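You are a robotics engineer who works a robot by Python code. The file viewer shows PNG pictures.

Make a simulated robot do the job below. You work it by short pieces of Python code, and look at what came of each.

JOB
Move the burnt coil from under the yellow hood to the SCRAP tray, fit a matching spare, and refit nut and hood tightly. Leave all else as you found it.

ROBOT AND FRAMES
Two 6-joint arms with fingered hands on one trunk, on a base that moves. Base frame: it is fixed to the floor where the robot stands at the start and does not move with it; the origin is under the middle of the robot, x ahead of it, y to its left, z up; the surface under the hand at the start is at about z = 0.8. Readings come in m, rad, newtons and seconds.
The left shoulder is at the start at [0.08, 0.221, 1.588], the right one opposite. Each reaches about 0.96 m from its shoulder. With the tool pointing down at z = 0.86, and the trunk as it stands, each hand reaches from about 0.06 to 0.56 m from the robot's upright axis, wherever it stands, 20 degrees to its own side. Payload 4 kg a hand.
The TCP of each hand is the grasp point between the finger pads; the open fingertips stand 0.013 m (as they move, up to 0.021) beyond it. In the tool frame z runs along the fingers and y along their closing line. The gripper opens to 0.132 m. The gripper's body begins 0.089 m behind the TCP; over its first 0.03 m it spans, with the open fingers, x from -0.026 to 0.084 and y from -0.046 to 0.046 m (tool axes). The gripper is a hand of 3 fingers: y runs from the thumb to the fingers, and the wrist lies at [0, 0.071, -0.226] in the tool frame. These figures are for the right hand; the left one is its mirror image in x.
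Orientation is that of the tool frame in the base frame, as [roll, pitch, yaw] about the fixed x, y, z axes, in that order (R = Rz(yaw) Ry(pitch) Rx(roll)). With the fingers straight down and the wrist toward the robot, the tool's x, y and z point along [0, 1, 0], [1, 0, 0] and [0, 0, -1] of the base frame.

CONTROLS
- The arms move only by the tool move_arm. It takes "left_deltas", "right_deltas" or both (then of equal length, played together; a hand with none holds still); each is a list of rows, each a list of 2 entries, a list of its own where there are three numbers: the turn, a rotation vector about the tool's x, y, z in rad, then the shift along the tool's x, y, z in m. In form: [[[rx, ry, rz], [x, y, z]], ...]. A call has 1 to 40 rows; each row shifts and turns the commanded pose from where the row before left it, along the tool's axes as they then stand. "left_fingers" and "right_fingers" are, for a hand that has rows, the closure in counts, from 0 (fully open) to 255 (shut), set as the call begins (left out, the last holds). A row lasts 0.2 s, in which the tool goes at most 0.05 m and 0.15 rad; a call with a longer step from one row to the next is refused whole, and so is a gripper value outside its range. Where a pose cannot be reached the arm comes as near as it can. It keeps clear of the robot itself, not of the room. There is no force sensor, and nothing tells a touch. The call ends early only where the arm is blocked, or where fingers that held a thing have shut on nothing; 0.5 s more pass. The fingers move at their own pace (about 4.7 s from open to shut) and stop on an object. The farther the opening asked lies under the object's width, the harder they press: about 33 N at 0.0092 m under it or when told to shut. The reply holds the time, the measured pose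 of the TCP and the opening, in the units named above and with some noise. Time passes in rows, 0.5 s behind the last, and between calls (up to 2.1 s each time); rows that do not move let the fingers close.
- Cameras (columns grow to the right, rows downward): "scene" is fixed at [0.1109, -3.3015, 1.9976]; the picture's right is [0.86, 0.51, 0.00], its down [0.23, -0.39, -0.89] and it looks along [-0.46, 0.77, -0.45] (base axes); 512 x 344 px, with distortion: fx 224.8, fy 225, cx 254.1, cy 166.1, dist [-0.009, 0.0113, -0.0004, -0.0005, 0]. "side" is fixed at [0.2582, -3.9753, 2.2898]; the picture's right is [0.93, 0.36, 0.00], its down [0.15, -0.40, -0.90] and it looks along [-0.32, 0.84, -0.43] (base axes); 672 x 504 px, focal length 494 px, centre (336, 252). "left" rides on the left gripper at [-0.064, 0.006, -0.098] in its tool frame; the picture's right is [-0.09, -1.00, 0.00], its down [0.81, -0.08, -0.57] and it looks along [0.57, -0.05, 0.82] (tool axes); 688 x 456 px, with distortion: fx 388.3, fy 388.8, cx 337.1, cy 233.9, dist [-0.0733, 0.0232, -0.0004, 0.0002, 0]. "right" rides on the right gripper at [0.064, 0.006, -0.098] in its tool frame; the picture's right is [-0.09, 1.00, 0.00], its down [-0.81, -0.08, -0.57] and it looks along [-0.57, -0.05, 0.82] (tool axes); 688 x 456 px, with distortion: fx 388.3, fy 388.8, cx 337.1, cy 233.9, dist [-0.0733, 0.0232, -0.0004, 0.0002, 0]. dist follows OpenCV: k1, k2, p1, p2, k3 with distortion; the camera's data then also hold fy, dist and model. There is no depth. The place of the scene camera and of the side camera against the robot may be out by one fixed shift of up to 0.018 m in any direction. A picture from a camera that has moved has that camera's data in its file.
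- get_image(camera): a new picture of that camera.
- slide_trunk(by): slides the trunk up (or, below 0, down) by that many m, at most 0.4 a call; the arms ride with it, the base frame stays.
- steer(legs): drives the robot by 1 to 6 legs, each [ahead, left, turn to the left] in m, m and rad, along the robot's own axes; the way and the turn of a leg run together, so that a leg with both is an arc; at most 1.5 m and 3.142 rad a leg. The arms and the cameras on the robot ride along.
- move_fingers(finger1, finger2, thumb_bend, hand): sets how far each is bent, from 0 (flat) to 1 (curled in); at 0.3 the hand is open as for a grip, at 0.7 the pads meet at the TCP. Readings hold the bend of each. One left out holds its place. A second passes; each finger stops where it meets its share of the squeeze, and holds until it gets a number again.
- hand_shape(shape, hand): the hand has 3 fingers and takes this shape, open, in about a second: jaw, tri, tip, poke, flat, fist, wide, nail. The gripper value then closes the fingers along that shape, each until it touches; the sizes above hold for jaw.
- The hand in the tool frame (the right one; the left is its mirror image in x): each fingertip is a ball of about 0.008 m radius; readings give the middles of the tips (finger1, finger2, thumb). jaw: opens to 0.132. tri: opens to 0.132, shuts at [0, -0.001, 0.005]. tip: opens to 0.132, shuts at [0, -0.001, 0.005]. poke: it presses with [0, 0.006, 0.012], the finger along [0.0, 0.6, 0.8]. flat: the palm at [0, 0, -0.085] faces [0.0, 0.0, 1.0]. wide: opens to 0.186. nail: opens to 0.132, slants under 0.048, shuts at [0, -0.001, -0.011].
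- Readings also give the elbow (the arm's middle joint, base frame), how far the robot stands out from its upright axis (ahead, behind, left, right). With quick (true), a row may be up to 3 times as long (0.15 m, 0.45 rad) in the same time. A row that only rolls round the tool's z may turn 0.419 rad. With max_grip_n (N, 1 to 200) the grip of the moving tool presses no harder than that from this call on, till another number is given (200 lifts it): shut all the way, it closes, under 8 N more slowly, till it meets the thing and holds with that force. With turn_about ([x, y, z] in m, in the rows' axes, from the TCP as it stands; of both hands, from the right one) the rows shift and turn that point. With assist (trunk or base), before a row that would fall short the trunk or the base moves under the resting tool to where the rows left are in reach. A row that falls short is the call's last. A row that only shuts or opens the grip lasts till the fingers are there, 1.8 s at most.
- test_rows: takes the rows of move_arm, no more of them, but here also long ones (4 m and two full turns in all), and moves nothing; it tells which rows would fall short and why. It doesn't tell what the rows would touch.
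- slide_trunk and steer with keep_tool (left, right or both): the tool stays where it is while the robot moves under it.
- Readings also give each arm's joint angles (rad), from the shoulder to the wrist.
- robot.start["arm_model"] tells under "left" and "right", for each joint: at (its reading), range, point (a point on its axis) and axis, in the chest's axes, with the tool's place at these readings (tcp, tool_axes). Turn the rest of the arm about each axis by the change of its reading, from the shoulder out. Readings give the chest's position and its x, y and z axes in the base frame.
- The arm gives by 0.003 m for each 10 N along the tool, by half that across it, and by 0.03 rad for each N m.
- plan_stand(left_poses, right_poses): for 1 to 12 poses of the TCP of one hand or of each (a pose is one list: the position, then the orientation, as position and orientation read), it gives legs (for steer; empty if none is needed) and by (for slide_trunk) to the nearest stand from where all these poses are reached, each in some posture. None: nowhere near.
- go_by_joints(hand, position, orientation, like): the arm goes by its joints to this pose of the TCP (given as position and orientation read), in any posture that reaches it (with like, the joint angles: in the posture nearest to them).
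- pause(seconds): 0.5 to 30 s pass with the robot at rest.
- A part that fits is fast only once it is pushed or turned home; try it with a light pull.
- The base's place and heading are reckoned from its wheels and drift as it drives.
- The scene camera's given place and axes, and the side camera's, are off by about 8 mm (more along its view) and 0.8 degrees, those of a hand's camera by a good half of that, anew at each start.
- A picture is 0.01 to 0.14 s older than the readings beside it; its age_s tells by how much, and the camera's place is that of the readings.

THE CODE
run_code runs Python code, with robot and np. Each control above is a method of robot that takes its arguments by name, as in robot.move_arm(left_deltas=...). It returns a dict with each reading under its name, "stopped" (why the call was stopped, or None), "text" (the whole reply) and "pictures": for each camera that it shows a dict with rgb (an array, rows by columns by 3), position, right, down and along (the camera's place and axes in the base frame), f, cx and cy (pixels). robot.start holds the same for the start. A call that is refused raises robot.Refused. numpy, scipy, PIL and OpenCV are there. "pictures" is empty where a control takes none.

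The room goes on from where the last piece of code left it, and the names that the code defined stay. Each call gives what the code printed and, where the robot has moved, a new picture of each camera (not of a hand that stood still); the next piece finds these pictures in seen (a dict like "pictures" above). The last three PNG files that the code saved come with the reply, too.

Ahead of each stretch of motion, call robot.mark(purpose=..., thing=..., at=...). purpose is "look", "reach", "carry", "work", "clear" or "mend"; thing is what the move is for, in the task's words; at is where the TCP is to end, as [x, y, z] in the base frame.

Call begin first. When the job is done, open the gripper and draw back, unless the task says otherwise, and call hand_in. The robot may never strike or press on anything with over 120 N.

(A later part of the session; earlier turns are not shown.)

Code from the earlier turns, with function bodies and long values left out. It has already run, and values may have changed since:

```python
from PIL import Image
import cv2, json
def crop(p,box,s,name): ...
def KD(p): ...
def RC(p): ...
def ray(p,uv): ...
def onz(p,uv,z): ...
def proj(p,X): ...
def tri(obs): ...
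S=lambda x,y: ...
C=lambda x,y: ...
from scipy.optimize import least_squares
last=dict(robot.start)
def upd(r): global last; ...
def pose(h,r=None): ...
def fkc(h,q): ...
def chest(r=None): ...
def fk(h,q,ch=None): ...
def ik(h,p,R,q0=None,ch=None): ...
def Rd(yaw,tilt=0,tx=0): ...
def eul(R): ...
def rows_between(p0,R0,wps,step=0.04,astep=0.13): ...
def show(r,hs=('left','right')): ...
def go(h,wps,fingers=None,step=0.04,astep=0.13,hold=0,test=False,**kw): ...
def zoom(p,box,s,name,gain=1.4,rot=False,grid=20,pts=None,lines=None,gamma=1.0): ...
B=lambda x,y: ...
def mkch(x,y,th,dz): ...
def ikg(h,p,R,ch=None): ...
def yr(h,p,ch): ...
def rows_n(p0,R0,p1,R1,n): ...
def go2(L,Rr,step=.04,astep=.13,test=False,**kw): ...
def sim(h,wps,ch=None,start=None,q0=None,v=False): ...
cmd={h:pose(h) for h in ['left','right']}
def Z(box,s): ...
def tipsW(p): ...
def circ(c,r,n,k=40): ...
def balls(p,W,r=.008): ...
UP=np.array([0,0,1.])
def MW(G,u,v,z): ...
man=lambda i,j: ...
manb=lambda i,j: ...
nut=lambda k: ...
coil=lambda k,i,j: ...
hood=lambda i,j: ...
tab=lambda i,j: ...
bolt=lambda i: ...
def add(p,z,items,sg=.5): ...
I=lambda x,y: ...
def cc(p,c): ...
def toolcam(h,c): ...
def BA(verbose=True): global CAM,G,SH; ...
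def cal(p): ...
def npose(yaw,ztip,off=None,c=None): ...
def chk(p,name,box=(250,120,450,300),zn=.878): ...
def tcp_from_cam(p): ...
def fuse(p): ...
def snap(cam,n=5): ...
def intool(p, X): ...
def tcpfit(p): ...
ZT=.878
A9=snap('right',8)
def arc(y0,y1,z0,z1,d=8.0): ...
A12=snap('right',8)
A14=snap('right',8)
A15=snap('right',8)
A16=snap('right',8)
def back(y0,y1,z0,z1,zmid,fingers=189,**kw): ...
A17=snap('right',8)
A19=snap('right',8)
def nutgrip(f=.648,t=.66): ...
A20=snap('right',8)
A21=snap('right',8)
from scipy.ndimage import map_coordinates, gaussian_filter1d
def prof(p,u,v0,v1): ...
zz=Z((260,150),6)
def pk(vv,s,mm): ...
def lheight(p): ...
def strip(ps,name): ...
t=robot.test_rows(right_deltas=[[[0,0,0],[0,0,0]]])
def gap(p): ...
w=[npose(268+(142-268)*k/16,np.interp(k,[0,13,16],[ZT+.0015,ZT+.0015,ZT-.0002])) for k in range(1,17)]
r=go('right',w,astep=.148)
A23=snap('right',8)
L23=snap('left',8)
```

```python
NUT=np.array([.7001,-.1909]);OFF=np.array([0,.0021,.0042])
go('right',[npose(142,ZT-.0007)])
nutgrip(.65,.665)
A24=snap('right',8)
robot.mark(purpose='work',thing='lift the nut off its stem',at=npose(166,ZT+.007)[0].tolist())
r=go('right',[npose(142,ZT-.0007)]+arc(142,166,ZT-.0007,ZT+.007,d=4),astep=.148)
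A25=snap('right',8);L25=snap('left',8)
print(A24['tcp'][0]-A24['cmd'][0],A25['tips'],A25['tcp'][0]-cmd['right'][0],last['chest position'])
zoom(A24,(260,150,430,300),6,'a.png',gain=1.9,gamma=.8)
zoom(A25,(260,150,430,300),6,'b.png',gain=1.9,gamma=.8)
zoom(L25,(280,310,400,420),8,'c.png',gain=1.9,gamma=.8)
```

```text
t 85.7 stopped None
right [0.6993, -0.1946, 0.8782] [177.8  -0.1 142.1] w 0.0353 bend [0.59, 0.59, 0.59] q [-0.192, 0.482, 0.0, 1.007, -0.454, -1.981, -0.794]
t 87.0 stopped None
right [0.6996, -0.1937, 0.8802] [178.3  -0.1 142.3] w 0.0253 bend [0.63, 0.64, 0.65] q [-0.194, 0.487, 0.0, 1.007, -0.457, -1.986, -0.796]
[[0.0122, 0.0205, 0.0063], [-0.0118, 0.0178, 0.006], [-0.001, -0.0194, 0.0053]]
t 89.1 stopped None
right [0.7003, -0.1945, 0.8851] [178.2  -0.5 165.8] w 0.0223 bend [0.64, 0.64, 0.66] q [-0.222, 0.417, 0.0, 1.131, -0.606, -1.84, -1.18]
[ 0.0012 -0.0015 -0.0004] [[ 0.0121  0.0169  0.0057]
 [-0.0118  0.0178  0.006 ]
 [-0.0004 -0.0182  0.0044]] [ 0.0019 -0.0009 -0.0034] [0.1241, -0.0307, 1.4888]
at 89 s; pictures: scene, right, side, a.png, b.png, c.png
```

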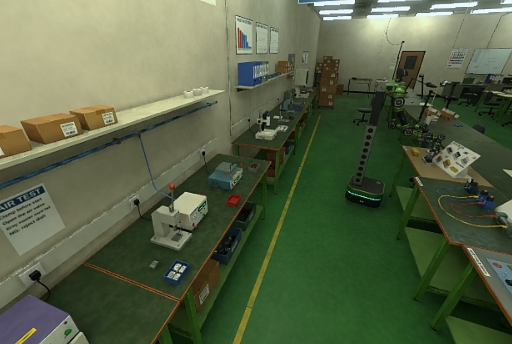

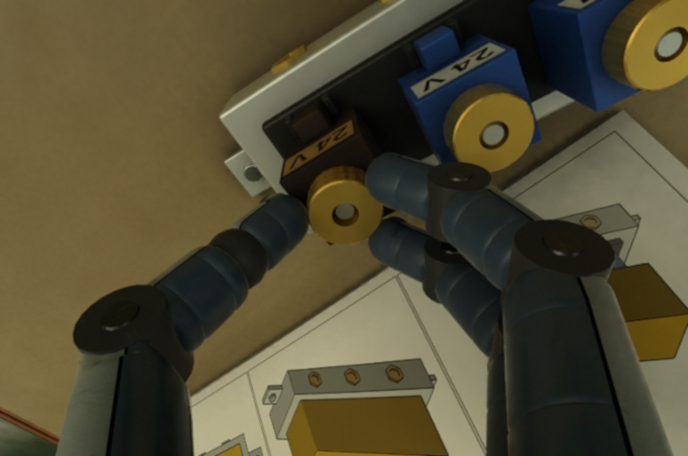

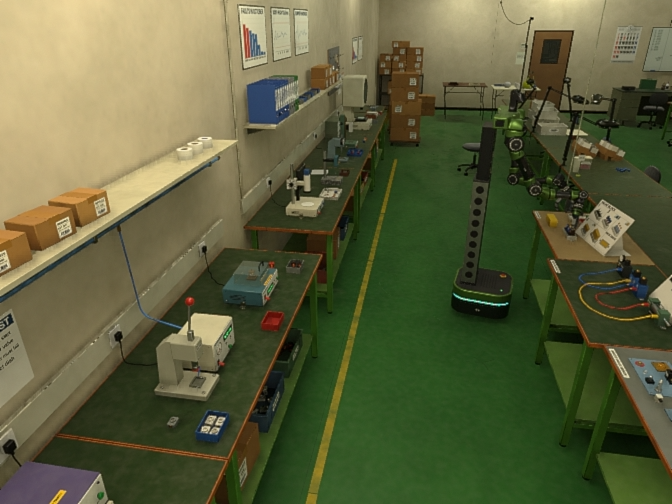

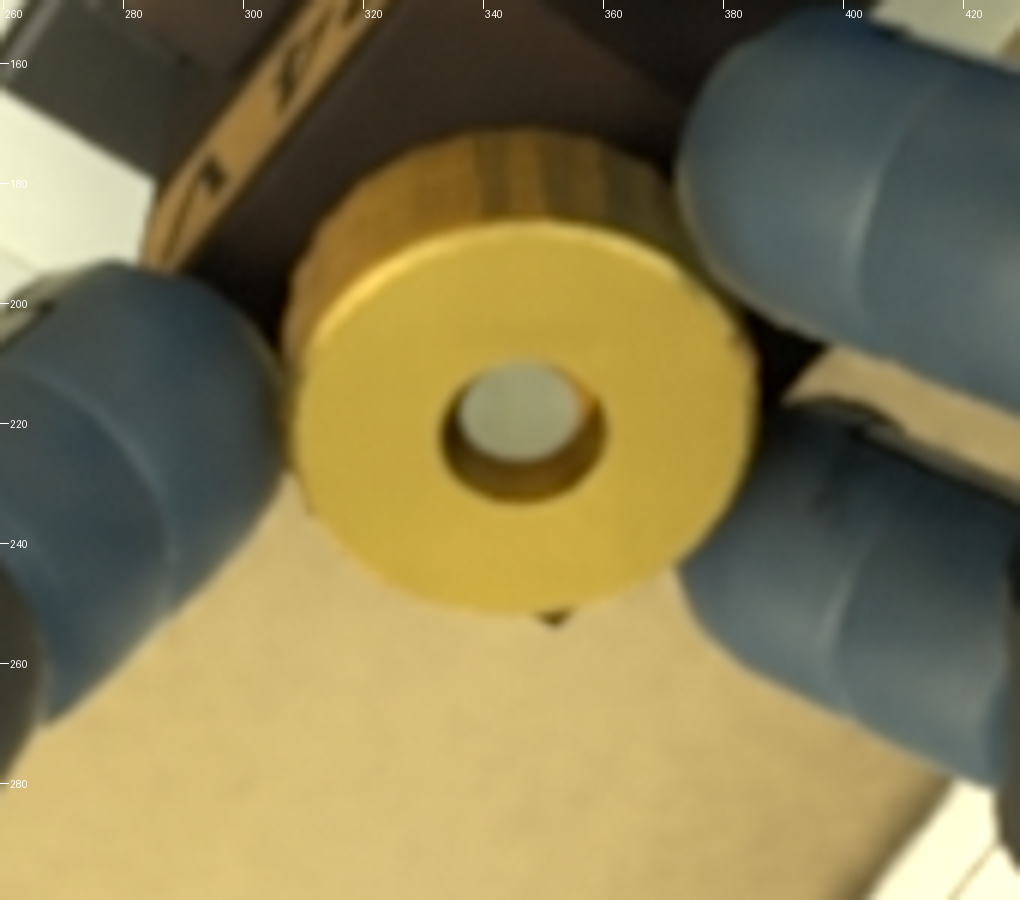

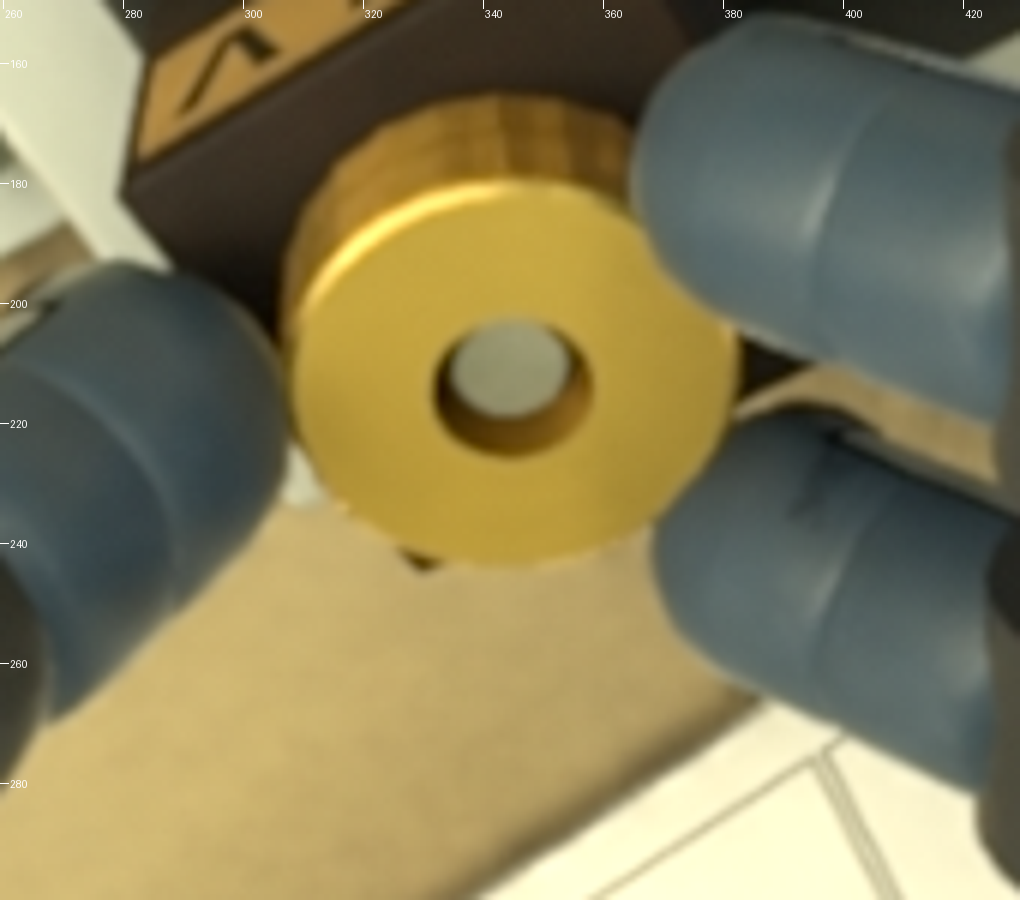

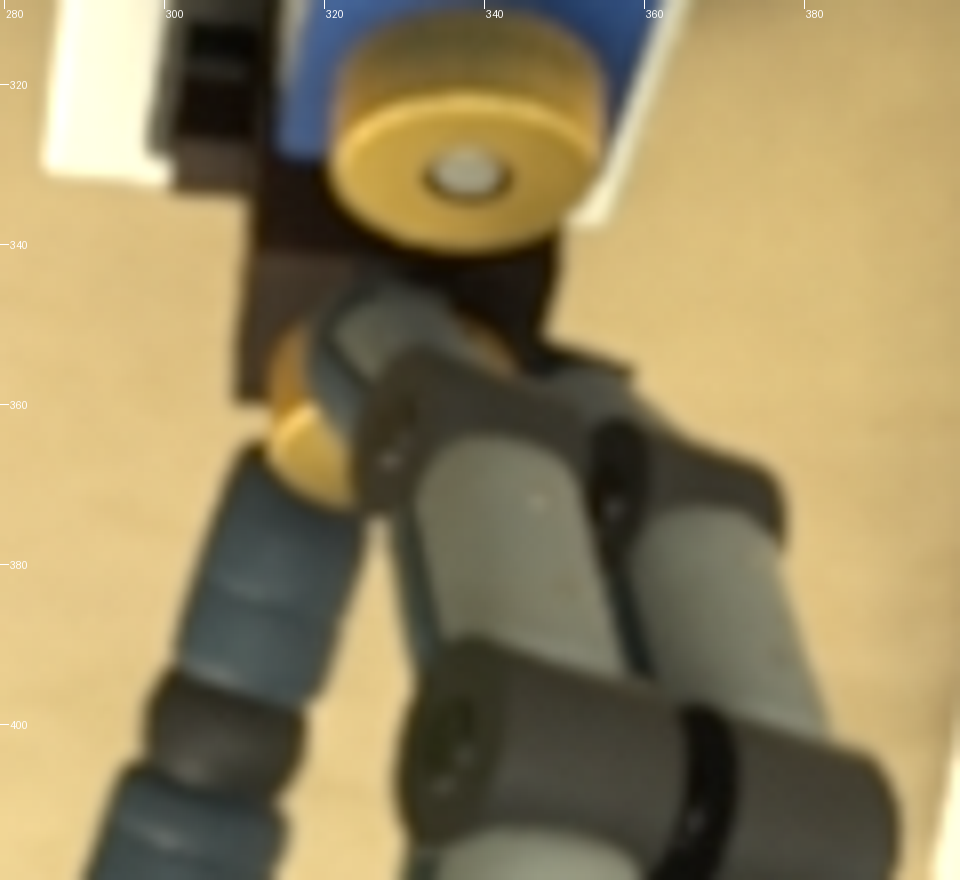

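```python
robot.mark(purpose='work',thing='unscrew the nut of the burnt coil',at=npose(240,ZT+.004)[0].tolist())
r=go('right',[],fingers=194,hold=1,max_grip_n=28)
NUT=np.array([.6997,-.1909])
r=go('right',[npose(166,ZT+.0003)],step=.0025)
A26=snap('right',8)
nutgrip(.655,.675)
r=go('right',[],hold=3)
A27=snap('right',8)
print(A26['tcp'][0]-A26['cmd'][0],A27['tips'],A27['tcp'][0]-cmd['right'][0],last['chest position'],gap(A24),gap(A25),gap(A26),gap(A27))
zoom(A26,(260,150,430,300),6,'a.png',gain=1.9,gamma=.8)
zoom(A27,(260,150,430,300),6,'b.png',gain=1.9,gamma=.8)
```

```text
t 89.8 stopped None
right [0.7006, -0.1949, 0.8861] [178.1  -0.3 165.9] w 0.032 bend [0.6, 0.61, 0.6] q [-0.222, 0.417, 0.0, 1.131, -0.606, -1.84, -1.178]
t 90.8 stopped None
right [0.7006, -0.1951, 0.8786] [178.2  -0.5 165.9] w 0.0315 bend [0.6, 0.6, 0.6] q [-0.222, 0.421, 0.0, 1.107, -0.602, -1.822, -1.166]
t 92.3 stopped None
right [0.7018, -0.1939, 0.881] [177.8   0.1 165.9] w 0.0218 bend [0.63, 0.64, 0.66] q [-0.222, 0.417, 0.0, 1.117, -0.602, -1.82, -1.166]
[[0.0126, 0.0188, 0.0058], [-0.012, 0.0182, 0.0058], [0.0003, -0.0158, 0.0054]]
t 93.0 stopped None
right [0.7018, -0.1939, 0.881] [177.8   0.1 165.9] w 0.0218 bend [0.63, 0.64, 0.66] q [-0.222, 0.417, 0.0, 1.119, -0.602, -1.819, -1.166]
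[ 0.0019 -0.0021 -0.0035] [[ 0.0126  0.0188  0.0058]
 [-0.012   0.0182  0.0058]
 [ 0.0003 -0.0158  0.0054]] [ 0.0035 -0.0012 -0.0013] [0.1245, -0.0306, 1.4888] (np.int64(347), np.float64(226.06), np.float64(233.47), np.float64(7.4)) (np.int64(320), np.float64(253.29), np.float64(260.58), np.float64(7.29)) (np.int64(350), np.float64(227.55), np.float64(235.05), np.float64(7.5)) (np.int64(345), np.float64(222.68), np.float64(230.22), np.float64(7.53))
at 93 s; pictures: scene, right, side, a.png, b.png
```

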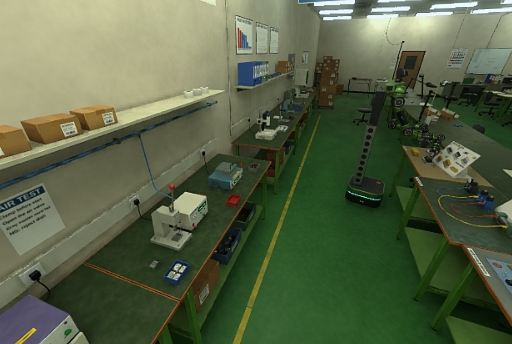

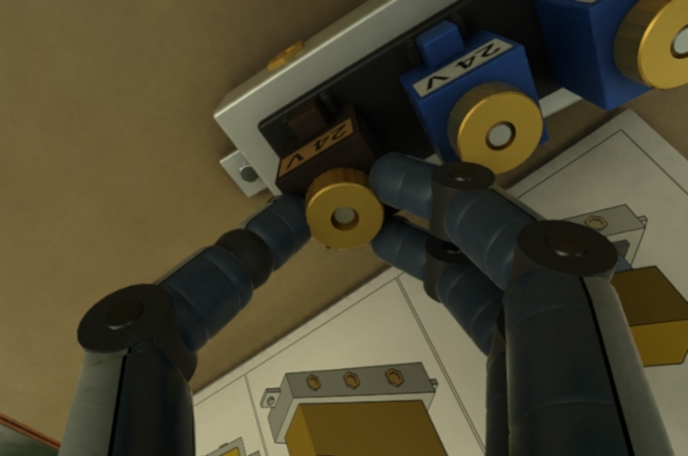

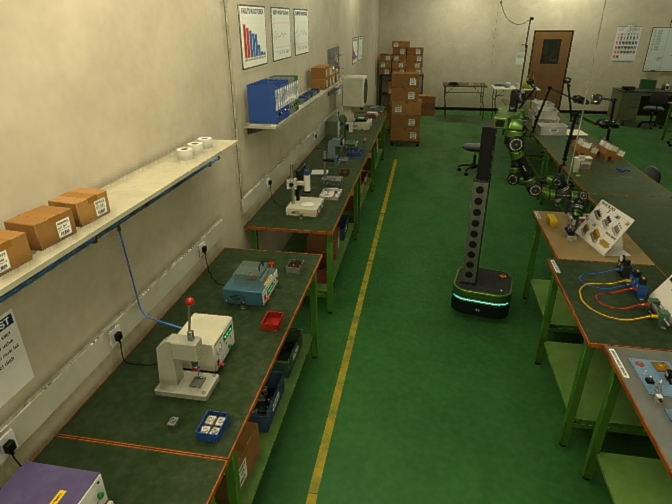

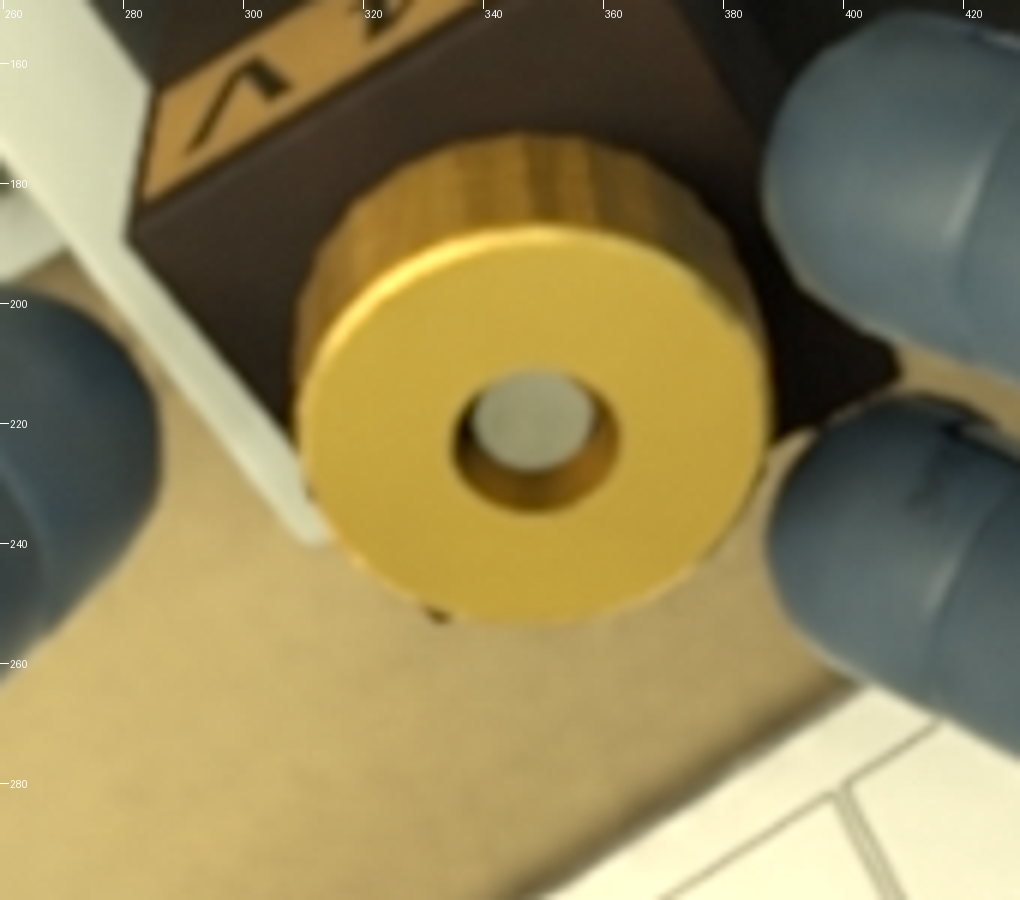

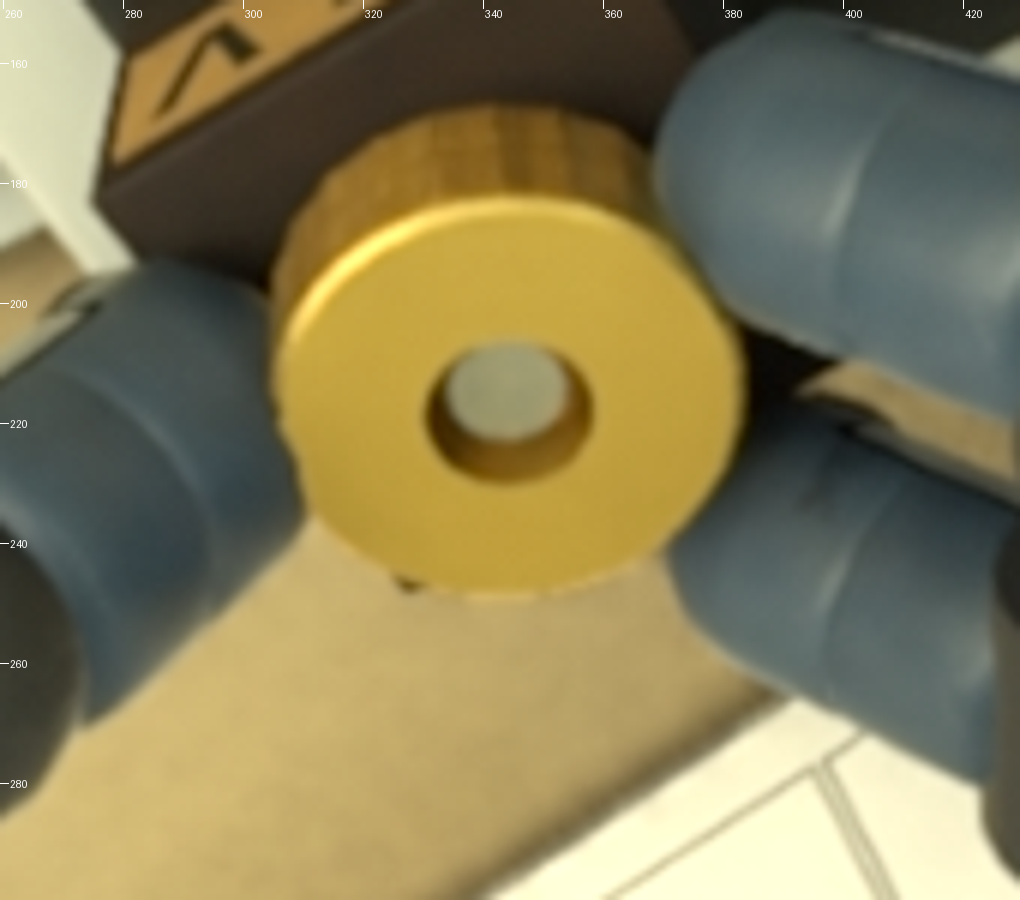

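```python
NUT=np.array([.6988,-.1903]);OFF=np.array([0,.0025,.0042])
r=go('right',[npose(166,ZT+.0012)]+arc(166,238,ZT+.002,ZT+.0065,d=6),astep=.148)
A28=snap('right',8);L28=snap('left',8)
print(A28['tips'],A28['tcp'][0]-cmd['right'][0],last['chest position'],gap(A28),lheight(L28))
zoom(A28,(260,150,430,300),6,'b.png',gain=1.9,gamma=.8)
zoom(L28,(280,310,400,420),8,'c.png',gain=1.9,gamma=.8)
```

```text
t 96.1 stopped None
right [0.7042, -0.1906, 0.8842] [ 178.1    0.2 -122. ] w 0.0199 bend [0.64, 0.69, 0.66] q [-0.202, 0.202, 0.0, 1.436, -0.482, -1.162, -2.292]
[[ 0.012   0.018   0.0058]
 [-0.0119  0.0117  0.0049]
 [ 0.0002 -0.0142  0.0024]] [ 0.0037  0.0015 -0.0045] [0.1249, -0.0284, 1.4886] (np.int64(345), np.float64(215.13), np.float64(222.77), np.float64(7.64)) (np.float64(372.06), np.float64(341.03), np.float64(31.03))
at 96 s; pictures: scene, right, side, b.png, c.png
```

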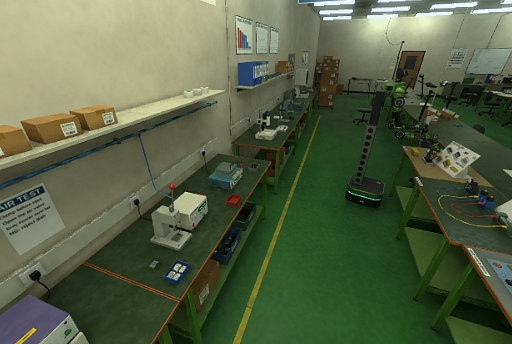

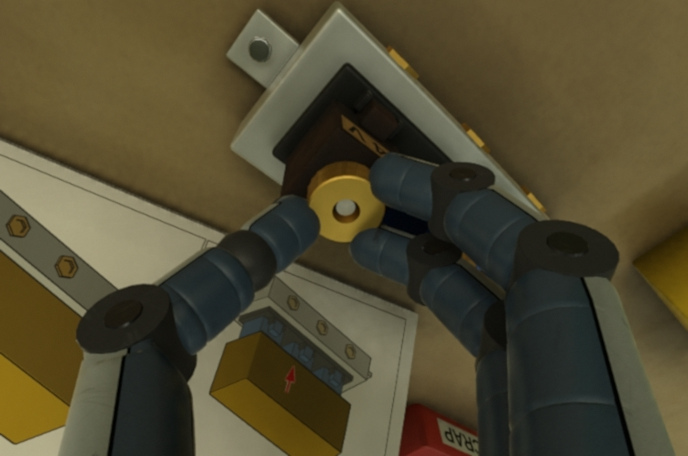

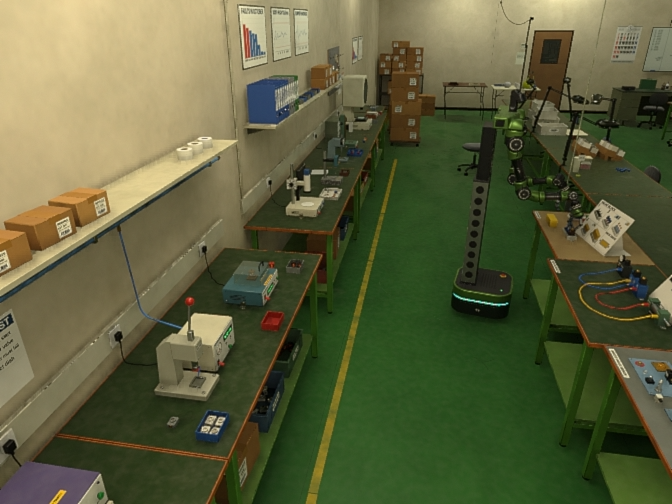

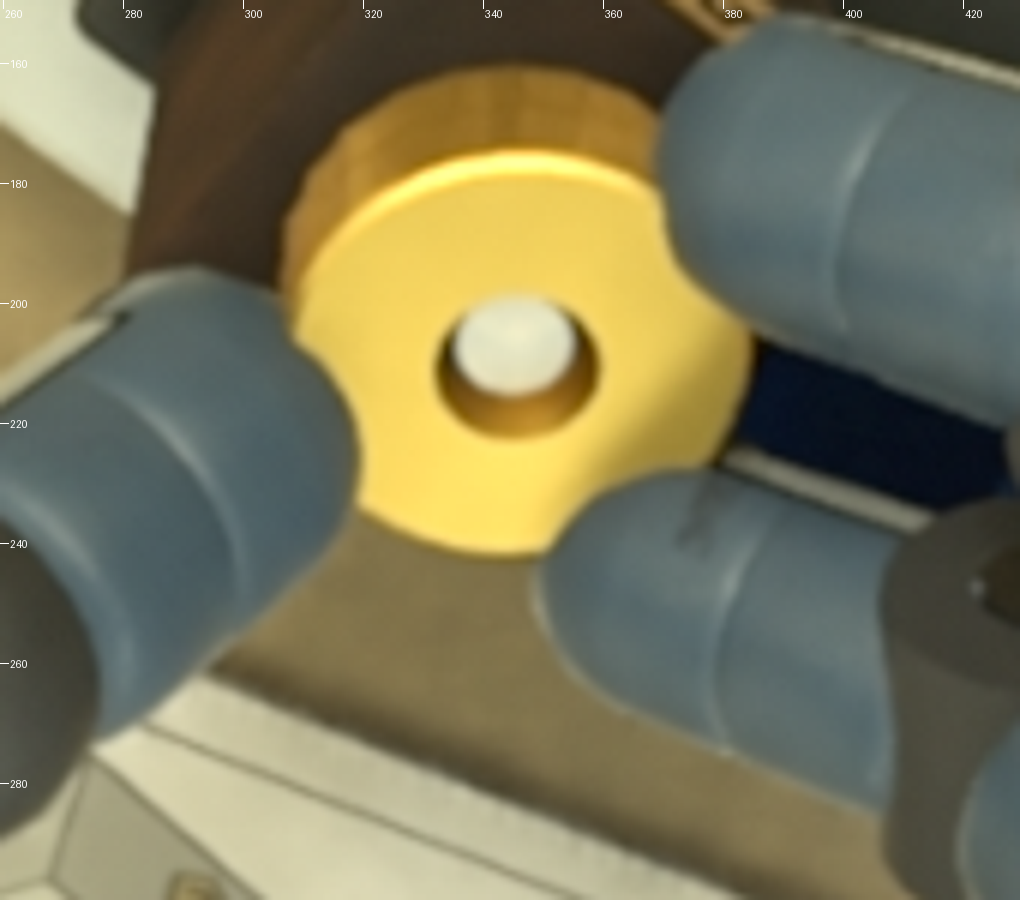

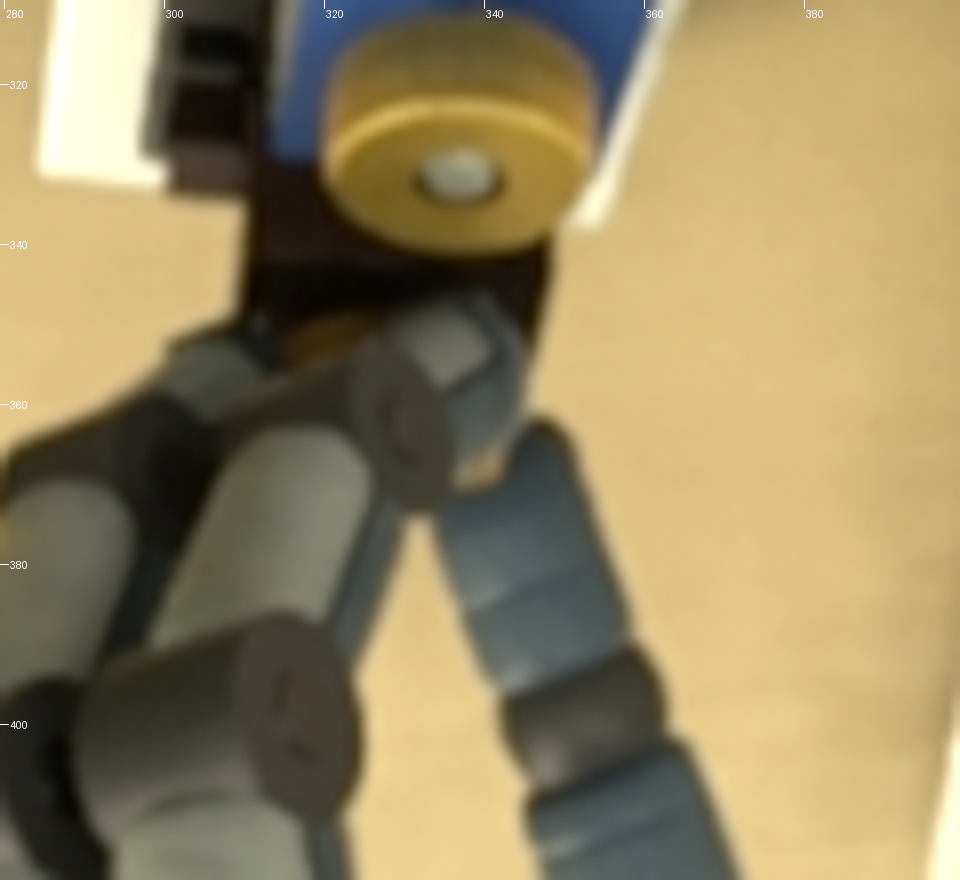

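```python
def edgefit(img,cam,model,x0,rng=(5,3,2),sig=None):
    # model(x)-> list of (3D pts, 3D pts a little outward, image key, sign); fits x to image edges
    x=np.array(x0,float)
    for Rg in rng:
        T=[]
        for X,Xo,key,sg in model(x):
            u=proj(cam,X);n=proj(cam,Xo)-u
            tg=np.gradient(u,axis=0);nn=np.c_[tg[:,1],-tg[:,0]];nn*=np.sign((nn*n).sum(1))[:,None];n=nn/np.linalg.norm(nn,axis=1)[:,None]
            s=np.arange(-Rg,Rg+.01,.1);Pp=u[:,None]+n[:,None]*s[None,:,None]
            v=map_coordinates(img[key],[Pp[...,1],Pp[...,0]],order=3,mode='nearest');g=np.gradient(v,axis=1)*10
            g=np.abs(g) if sg==0 else g*sg
            k=g.argmax(1);gm=g.max(1);w=np.clip(g-.6*gm[:,None],0,None)*(np.abs(s[None]-s[k][:,None])<1.5)
            e=(w*s).sum(1)/(w.sum(1)+1e-9);ok=(gm>2.5)&(k>0)&(k<len(s)-1)
            T.append((u+n*e[:,None],n,ok))
        def f(y):
            rr=[((proj(cam,m[0])-t)*n).sum(1)*ok for m,(t,n,ok) in zip(model(y),T)]
            if sig is not None: rr.append((y-x0)/np.array(sig))
            return np.concatenate(rr)
        s_=least_squares(f,x,loss='cauchy',f_scale=.4,x_scale=.001);x=s_.x
    return x,np.median(np.abs(s_.fun)),T
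def nutfit(p,stem=True,name=None):
    cam=toolcam('right',CAM['right']);up=p['tcp'][1].T@UP;a=np.array([1.,0,0]);a-=up*(a@up);a/=np.linalg.norm(a);b=np.cross(up,a)
    im=p['rgbf'];img={'y':im[...,0]-1.3*im[...,2],'g':im[...,1],'b':im[...,2]}
    m=((im[...,0]-1.5*im[...,2])>35)&(im[...,0]>95);d=cv2.GaussianBlur(m.astype(np.float32),(0,0),22)[190:245,320:370];v,u=np.unravel_index(d.argmax(),d.shape)
    o,dd=ray(cam,(u+320,v+190));c0=o+dd*.1215/(dd@cam['along'])
    def ring(c,r,t0,t1,k):
        t=np.radians(np.linspace(t0,t1,k));e=np.outer(np.cos(t),a)+np.outer(np.sin(t),b);return c+r*e,c+(r+.001)*e
    def model(x):
        c=x[:3];return [ring(c,.01235,85,275,60)+('y',-1),ring(c,.00435,80,280,30)+('g',1),ring(c-up*.0105,.01235,-70,70,30)+('y',-1)]
    x,e,T=edgefit(img,cam,model,c0,(6,4,2,1.5))
    out=[x,round(e,2)]
    if stem:
        y,e2,T2=edgefit(img,cam,lambda y:[ring(x-up*y[0]+b*y[1],.0032,95,265,24)+('b',-1)],[.003,0],(5,3,1.5));out+=[y*1000];T+=T2
    if name: zoom(p,(260,150,430,300),6,name,gain=1.9,gamma=.8,pts=np.vstack([t[ok] for t,n,ok in T]))
    return out
for n in 'A9 A10 A11 A12 A13 A14 A15 A16 A17 A18 A19 A20 A21 A22 A23 A24 A25 A26 A27 A28'.split():
    p=globals()[n];o=nutfit(p,name='a.png' if n=='A28' else 'b.png' if n=='A26' else None);print(n,o,p['tcp'][0]+p['tcp'][1]@o[0])
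```

```text
A9 [array([-0.0016,  0.001 ,  0.0055]), np.float64(0.25), array([-0.0601, -0.0488])] [ 0.7023 -0.1935  0.8767]
A10 [array([-0.003 , -0.0023, -0.0017]), np.float64(0.0), array([3.0805, 0.9595])] [ 0.7002 -0.1976  0.883 ]
A11 [array([-0.0026,  0.0015,  0.004 ]), np.float64(0.1), array([ 0.8135, -0.0516])] [ 0.7013 -0.1893  0.8783]
A12 [array([-0.0012,  0.0017,  0.0029]), np.float64(0.23), array([ 0.4191, -0.0514])] [ 0.7019 -0.1929  0.877 ]
A13 [array([0.0029, 0.0022, 0.0032]), np.float64(0.08), array([ 1.2321, -0.0586])] [ 0.7006 -0.1905  0.8784]
A14 [array([-0.0004,  0.0023,  0.0026]), np.float64(0.22), array([ 0.8965, -0.0417])] [ 0.702  -0.1932  0.8767]
A15 [array([-0.0018, -0.0007, -0.0045]), np.float64(0.0), array([3., 0.])] [ 0.702  -0.1967  0.8846]
A16 [array([0.0027, 0.0027, 0.003 ]), np.float64(0.16), array([1.6987, 0.0137])] [ 0.7011 -0.1901  0.8795]
A17 [array([-0.0017,  0.0016,  0.0012]), np.float64(0.26), array([ 1.4803, -0.0772])] [ 0.7019 -0.1934  0.8776]
A18 [array([-0.0065, -0.0003,  0.0069]), np.float64(0.0), array([ 2.8177, -0.1205])] [ 0.704  -0.1975  0.8746]
A19 [array([0.    , 0.0032, 0.003 ]), np.float64(0.15), array([ 2.1374, -0.0044])] [ 0.7003 -0.1909  0.8798]
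A20 [array([-0.0016,  0.002 ,  0.0009]), np.float64(0.22), array([ 1.7981, -0.0692])] [ 0.7016 -0.1927  0.879 ]
A21 [array([-0.0004,  0.0029,  0.0025]), np.float64(0.18), array([ 2.2245, -0.0101])] [ 0.7009 -0.1899  0.8788]
A22 [array([-0.0007,  0.003 ,  0.0035]), np.float64(0.19), array([ 2.2291, -0.0254])] [ 0.7009 -0.19    0.8794]
A23 [array([-0.001 ,  0.0042,  0.0012]), np.float64(0.19), array([ 1.9087, -0.0963])] [ 0.7016 -0.1921  0.8782]
A24 [array([-0.0008,  0.0027,  0.0032]), np.float64(0.23), array([ 1.964 , -0.0446])] [ 0.7023 -0.1925  0.8779]
A25 [array([0.0094, 0.0004, 0.0046]), np.float64(0.0), array([3., 0.])] [ 0.6924 -0.1911  0.8812]
A26 [array([-0.0006,  0.0034,  0.0022]), np.float64(0.15), array([ 1.8967, -0.0402])] [ 0.7025 -0.192   0.8768]
A27 [array([0.0007, 0.0022, 0.0031]), np.float64(0.11), array([1.8091, 0.0353])] [ 0.7025 -0.1919  0.878 ]
A28 [array([0.002 , 0.0027, 0.005 ]), np.float64(0.13), array([2.4416, 0.0364])] [ 0.7013 -0.1904  0.8792]
at 96 s; pictures: b.png, a.png
```

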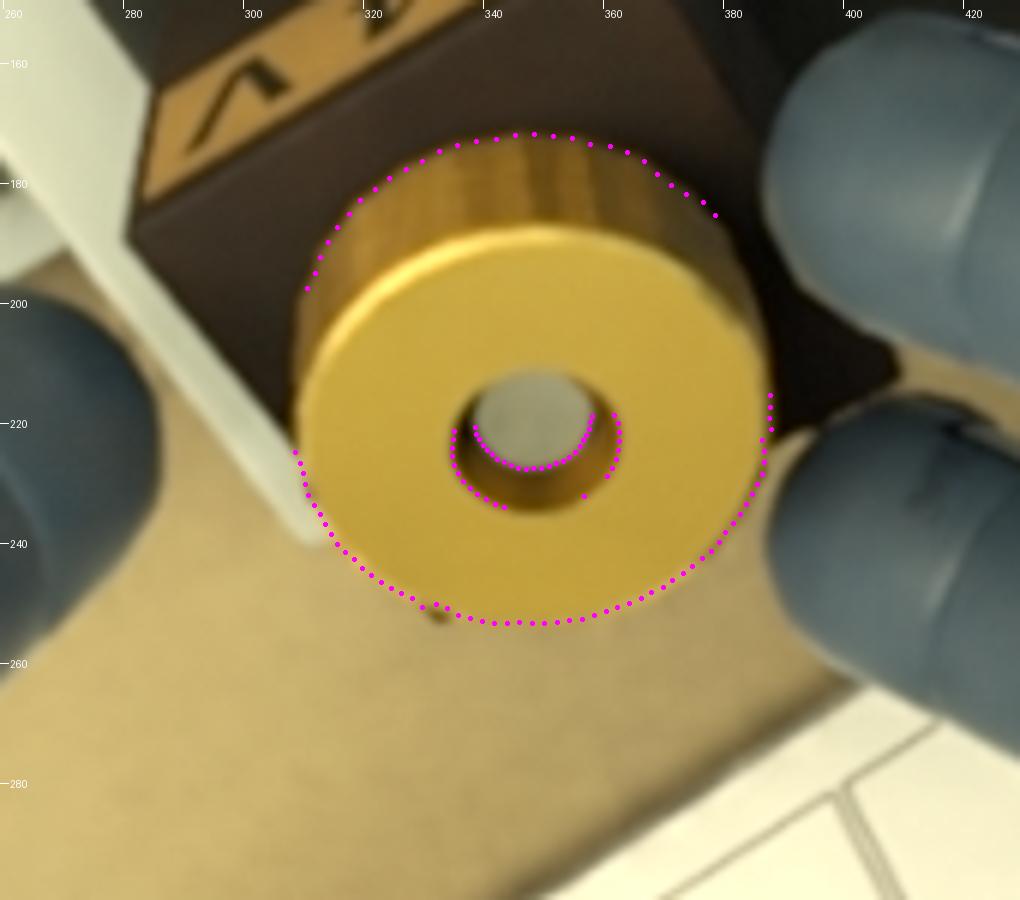

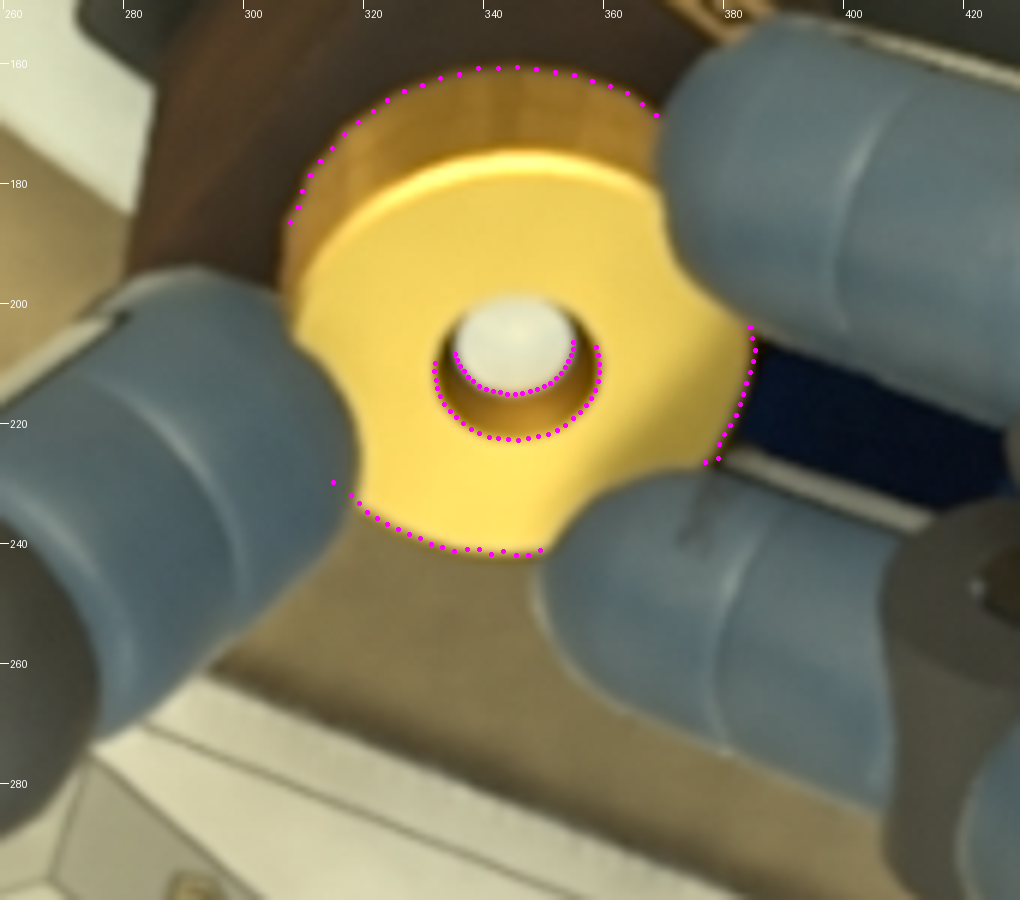

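```python
def nutfit(p,stem=True,name=None,c0=None):
    cam=toolcam('right',CAM['right']);up=p['tcp'][1].T@UP;a=np.array([1.,0,0]);a-=up*(a@up);a/=np.linalg.norm(a);b=np.cross(up,a)
    im=p['rgbf'];img={'y':im[...,0]-1.3*im[...,2],'g':im[...,1],'b':im[...,2]}
    def ring(c,r,t0,t1,k):
        t=np.radians(np.linspace(t0,t1,k));e=np.outer(np.cos(t),a)+np.outer(np.sin(t),b);return c+r*e,c+(r+.001)*e
    if c0 is None:
        best=None;Y=cv2.GaussianBlur(img['y'],(0,0),1)
        for u in range(330,362,2):
            for v in range(200,240,2):
                o,dd=ray(cam,(u,v));c=o+dd*.1215/(dd@cam['along']);s=0
                for cc_,t0,t1 in((c,85,275),(c-up*.0105,-70,70)):
                    i=proj(cam,ring(cc_,.012,t0,t1,24)[0]).round().astype(int);o_=proj(cam,ring(cc_,.0133,t0,t1,24)[0]).round().astype(int);s+=(Y[i[:,1],i[:,0]]-Y[o_[:,1],o_[:,0]]).sum()
                if best is None or s>best[0]:best=(s,c)
        c0=best[1]
    def model(x):
        c=x[:3];return [ring(c,.0126,85,275,60)+('y',-1),ring(c,.00445,80,280,30)+('g',1),ring(c-up*.0105,.0126,-70,70,30)+('y',-1)]
    x,e,T=edgefit(img,cam,model,c0,(5,3,2,2))
    out=[x,round(e,2)]
    if stem:
        y,e2,T2=edgefit(img,cam,lambda y:[ring(x-up*y[0]+b*y[1],.0032,95,265,24)+('b',-1)],[.003,0],(5,3,1.5));out+=[y*1000];T+=T2
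    if name: zoom(p,(260,150,430,300),6,name,gain=1.9,gamma=.8,pts=np.vstack([t[ok] for t,n,ok in T])[::3])
    return out
for n in 'A9 A10 A11 A14 A18 A25 A28'.split():
    p=globals()[n];o=nutfit(p);print(n,o,p['tcp'][0]+p['tcp'][1]@o[0])
TILT=-2.0
def npose(yaw,ztip,off=None,c=None):
    R=Rd(yaw,0,TILT);c=NUT if c is None else c;return np.r_[c,ztip]-R@(OFF if off is None else off),R
go('right',[],fingers=189,hold=1)
TILT=-3.0
w=[npose(238+(140-238)*k/12,np.interp(k,[0,12],[ZT+.0065,ZT+.0022])) for k in range(1,13)]
r=go('right',w,astep=.148,hold=1)
A29=snap('right',8);L29=snap('left',8)
print(A29['tcp'][0],A29['tcp'][0]-cmd['right'][0],gap(A29),lheight(L29),nutfit(A29,name='a.png'))
```

```text
A9 [array([-0.0028,  0.001 ,  0.0074]), np.float64(0.26), array([-0.2482, -0.0358])] [ 0.7032 -0.1942  0.8748]
A10 [array([-0.0025,  0.0015,  0.0072]), np.float64(0.24), array([-0.1744,  0.0154])] [ 0.7024 -0.1943  0.8743]
A11 [array([-0.0038,  0.0014,  0.0058]), np.float64(0.15), array([ 0.6602, -0.0671])] [ 0.7014 -0.1882  0.8765]
A14 [array([-0.0016,  0.0022,  0.0045]), np.float64(0.19), array([ 0.74  , -0.0488])] [ 0.7029 -0.1939  0.8749]
A18 [array([-0.0032,  0.0024,  0.0049]), np.float64(0.21), array([1.2492, 0.0034])] [ 0.703  -0.1934  0.8767]
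A25 [array([-0.0022,  0.0022,  0.0101]), np.float64(0.26), array([1.8084, 0.0777])] [ 0.7041 -0.1921  0.8757]
A28 [array([0.0009, 0.0027, 0.0068]), np.float64(0.15), array([2.3041, 0.0321])] [ 0.7019 -0.1894  0.8774]
t 97.5 stopped None
right [0.7027, -0.1932, 0.8851] [ 178.2    0.1 -122. ] w 0.034 bend [0.59, 0.59, 0.6] q [-0.199, 0.201, 0.0, 1.44, -0.482, -1.166, -2.3]
t 100.4 stopped None
right [0.6988, -0.1951, 0.8809] [176.8  -0.1 140. ] w 0.0338 bend [0.6, 0.59, 0.6] q [-0.183, 0.469, 0.0, 1.04, -0.429, -1.995, -0.768]
[ 0.6988 -0.195   0.8815] [ 0.0017 -0.0026 -0.0028] (np.int64(348), np.float64(226.06), np.float64(234.18), np.float64(8.11)) (np.float64(374.13), np.float64(340.88), np.float64(33.24)) [array([-0.0021,  0.0028,  0.0049]), np.float64(0.23), array([ 2.139 , -0.0165])]
at 100 s; pictures: scene, right, side, a.png
```

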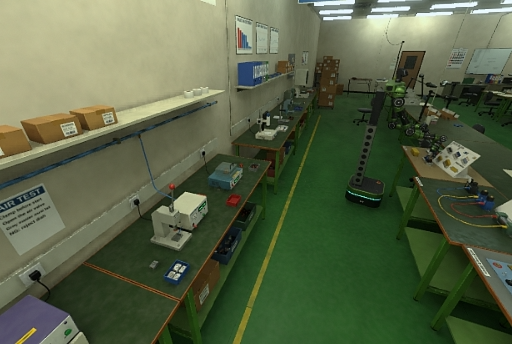

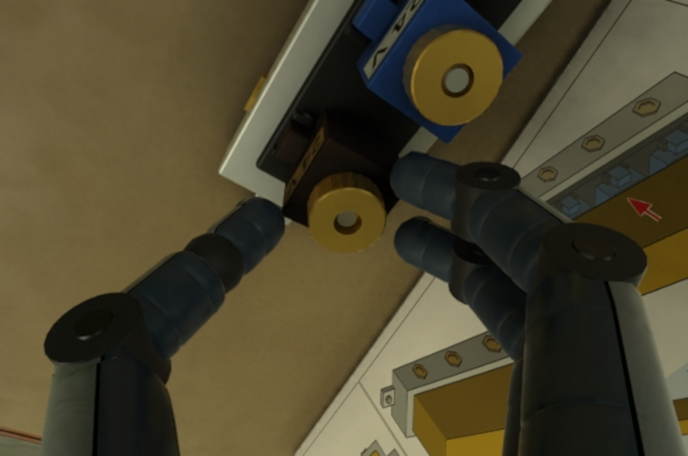

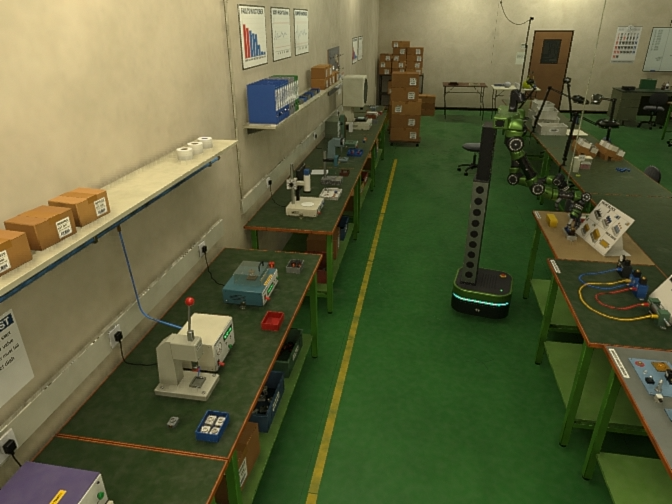

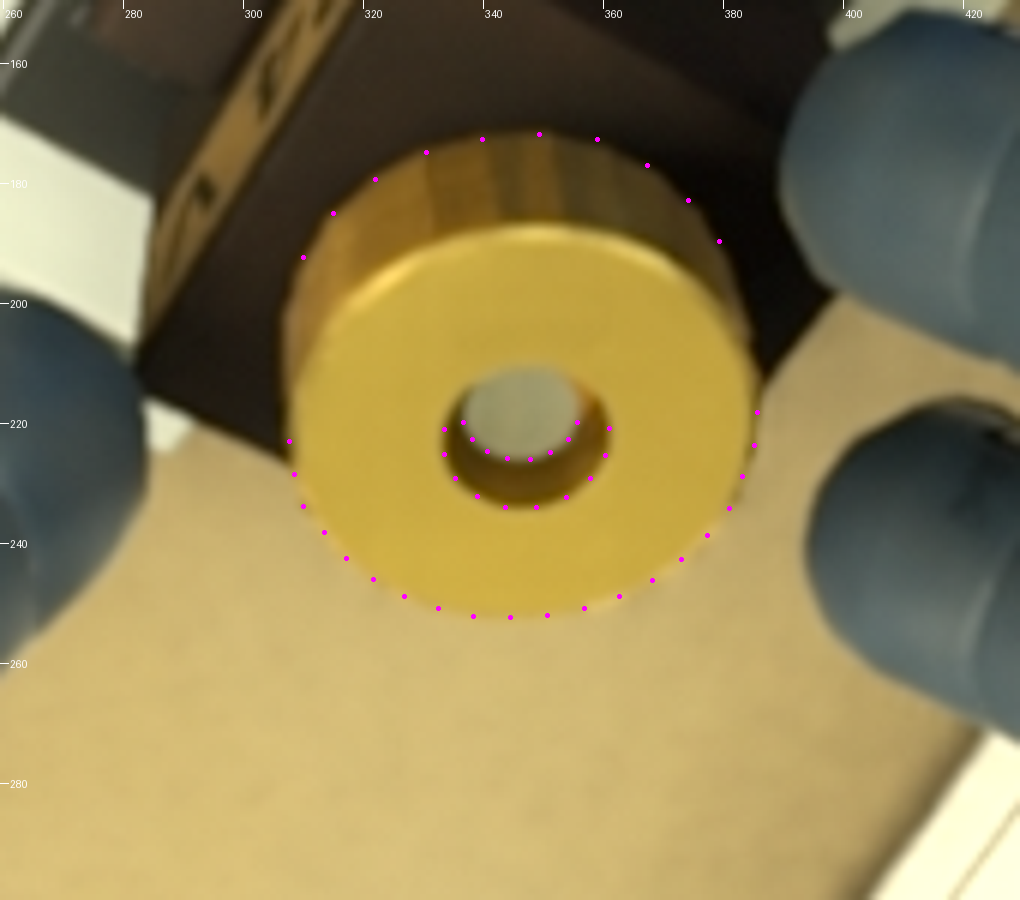

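```python
import inspect
_nf=nutfit
def nutfit(p,**k):
    o=_nf(p,**k);c=toolcam('right',CAM['right'])['position'];o[0]=c+(o[0]-c)*.01208/.0126;return o
print(nutfit(A14),nutfit(A29))
NUT=np.array([.6991,-.1896]);OFF=np.array([-.0008,.0022,.0042])
r=go('right',[npose(140,ZT+.002)],fingers=228,hold=3,max_grip_n=22)
A30=snap('right',6);print(A30['tips'],A30['tcp'][0]-cmd['right'][0],nutfit(A30))
r=go('right',arc(140,268,ZT+.002,ZT+.0035),astep=.148)
A31=snap('right',8);L31=snap('left',8)
print(A31['tips'],A31['tcp'][0]-cmd['right'][0],last['chest position'],gap(A31),lheight(L31),nutfit(A31,name='a.png'))
zoom(L31,(280,310,400,420),8,'c.png',gain=1.9,gamma=.8)
```

```text
[array([0.0013, 0.0024, 0.0002]), np.float64(0.19), array([ 0.74  , -0.0488])] [array([0.0008, 0.0029, 0.0006]), np.float64(0.23), array([ 2.139 , -0.0165])]
t 101.5 stopped None
right [0.7, -0.1923, 0.881] [176.8  -0.1 140. ] w 0.0219 bend [0.63, 0.64, 0.63] q [-0.187, 0.471, 0.0, 1.038, -0.428, -1.997, -0.766]
[[ 0.0127  0.02    0.0061]
 [-0.0124  0.0183  0.0054]
 [ 0.0001 -0.0192  0.0041]] [ 0.0018 -0.0015 -0.0031] [array([-0.0004,  0.002 , -0.0001]), np.float64(0.24), array([ 2.1165, -0.0183])]
t 105.2 stopped None
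right [0.703, -0.1904, 0.8819] [176.9  -0.2 -92.1] w 0.0186 bend [0.65, 0.68, 0.64] q [-0.141, 0.175, 0.0, 1.468, -0.131, -1.009, -2.929]
[[ 0.0118  0.0155  0.0037]
 [-0.0127  0.0116  0.0038]
 [ 0.0003 -0.0162  0.0016]] [ 0.0023  0.0008 -0.0035] [0.1229, -0.0284, 1.4889] (np.int64(344), np.float64(220.81), np.float64(229.2), np.float64(8.39)) (np.float64(374.79), np.float64(341.05), np.float64(33.75)) [array([ 0.0031,  0.0021, -0.0003]), np.float64(0.13), array([ 2.8238, -0.0443])]
at 105 s; pictures: scene, right, side, a.png, c.png
```

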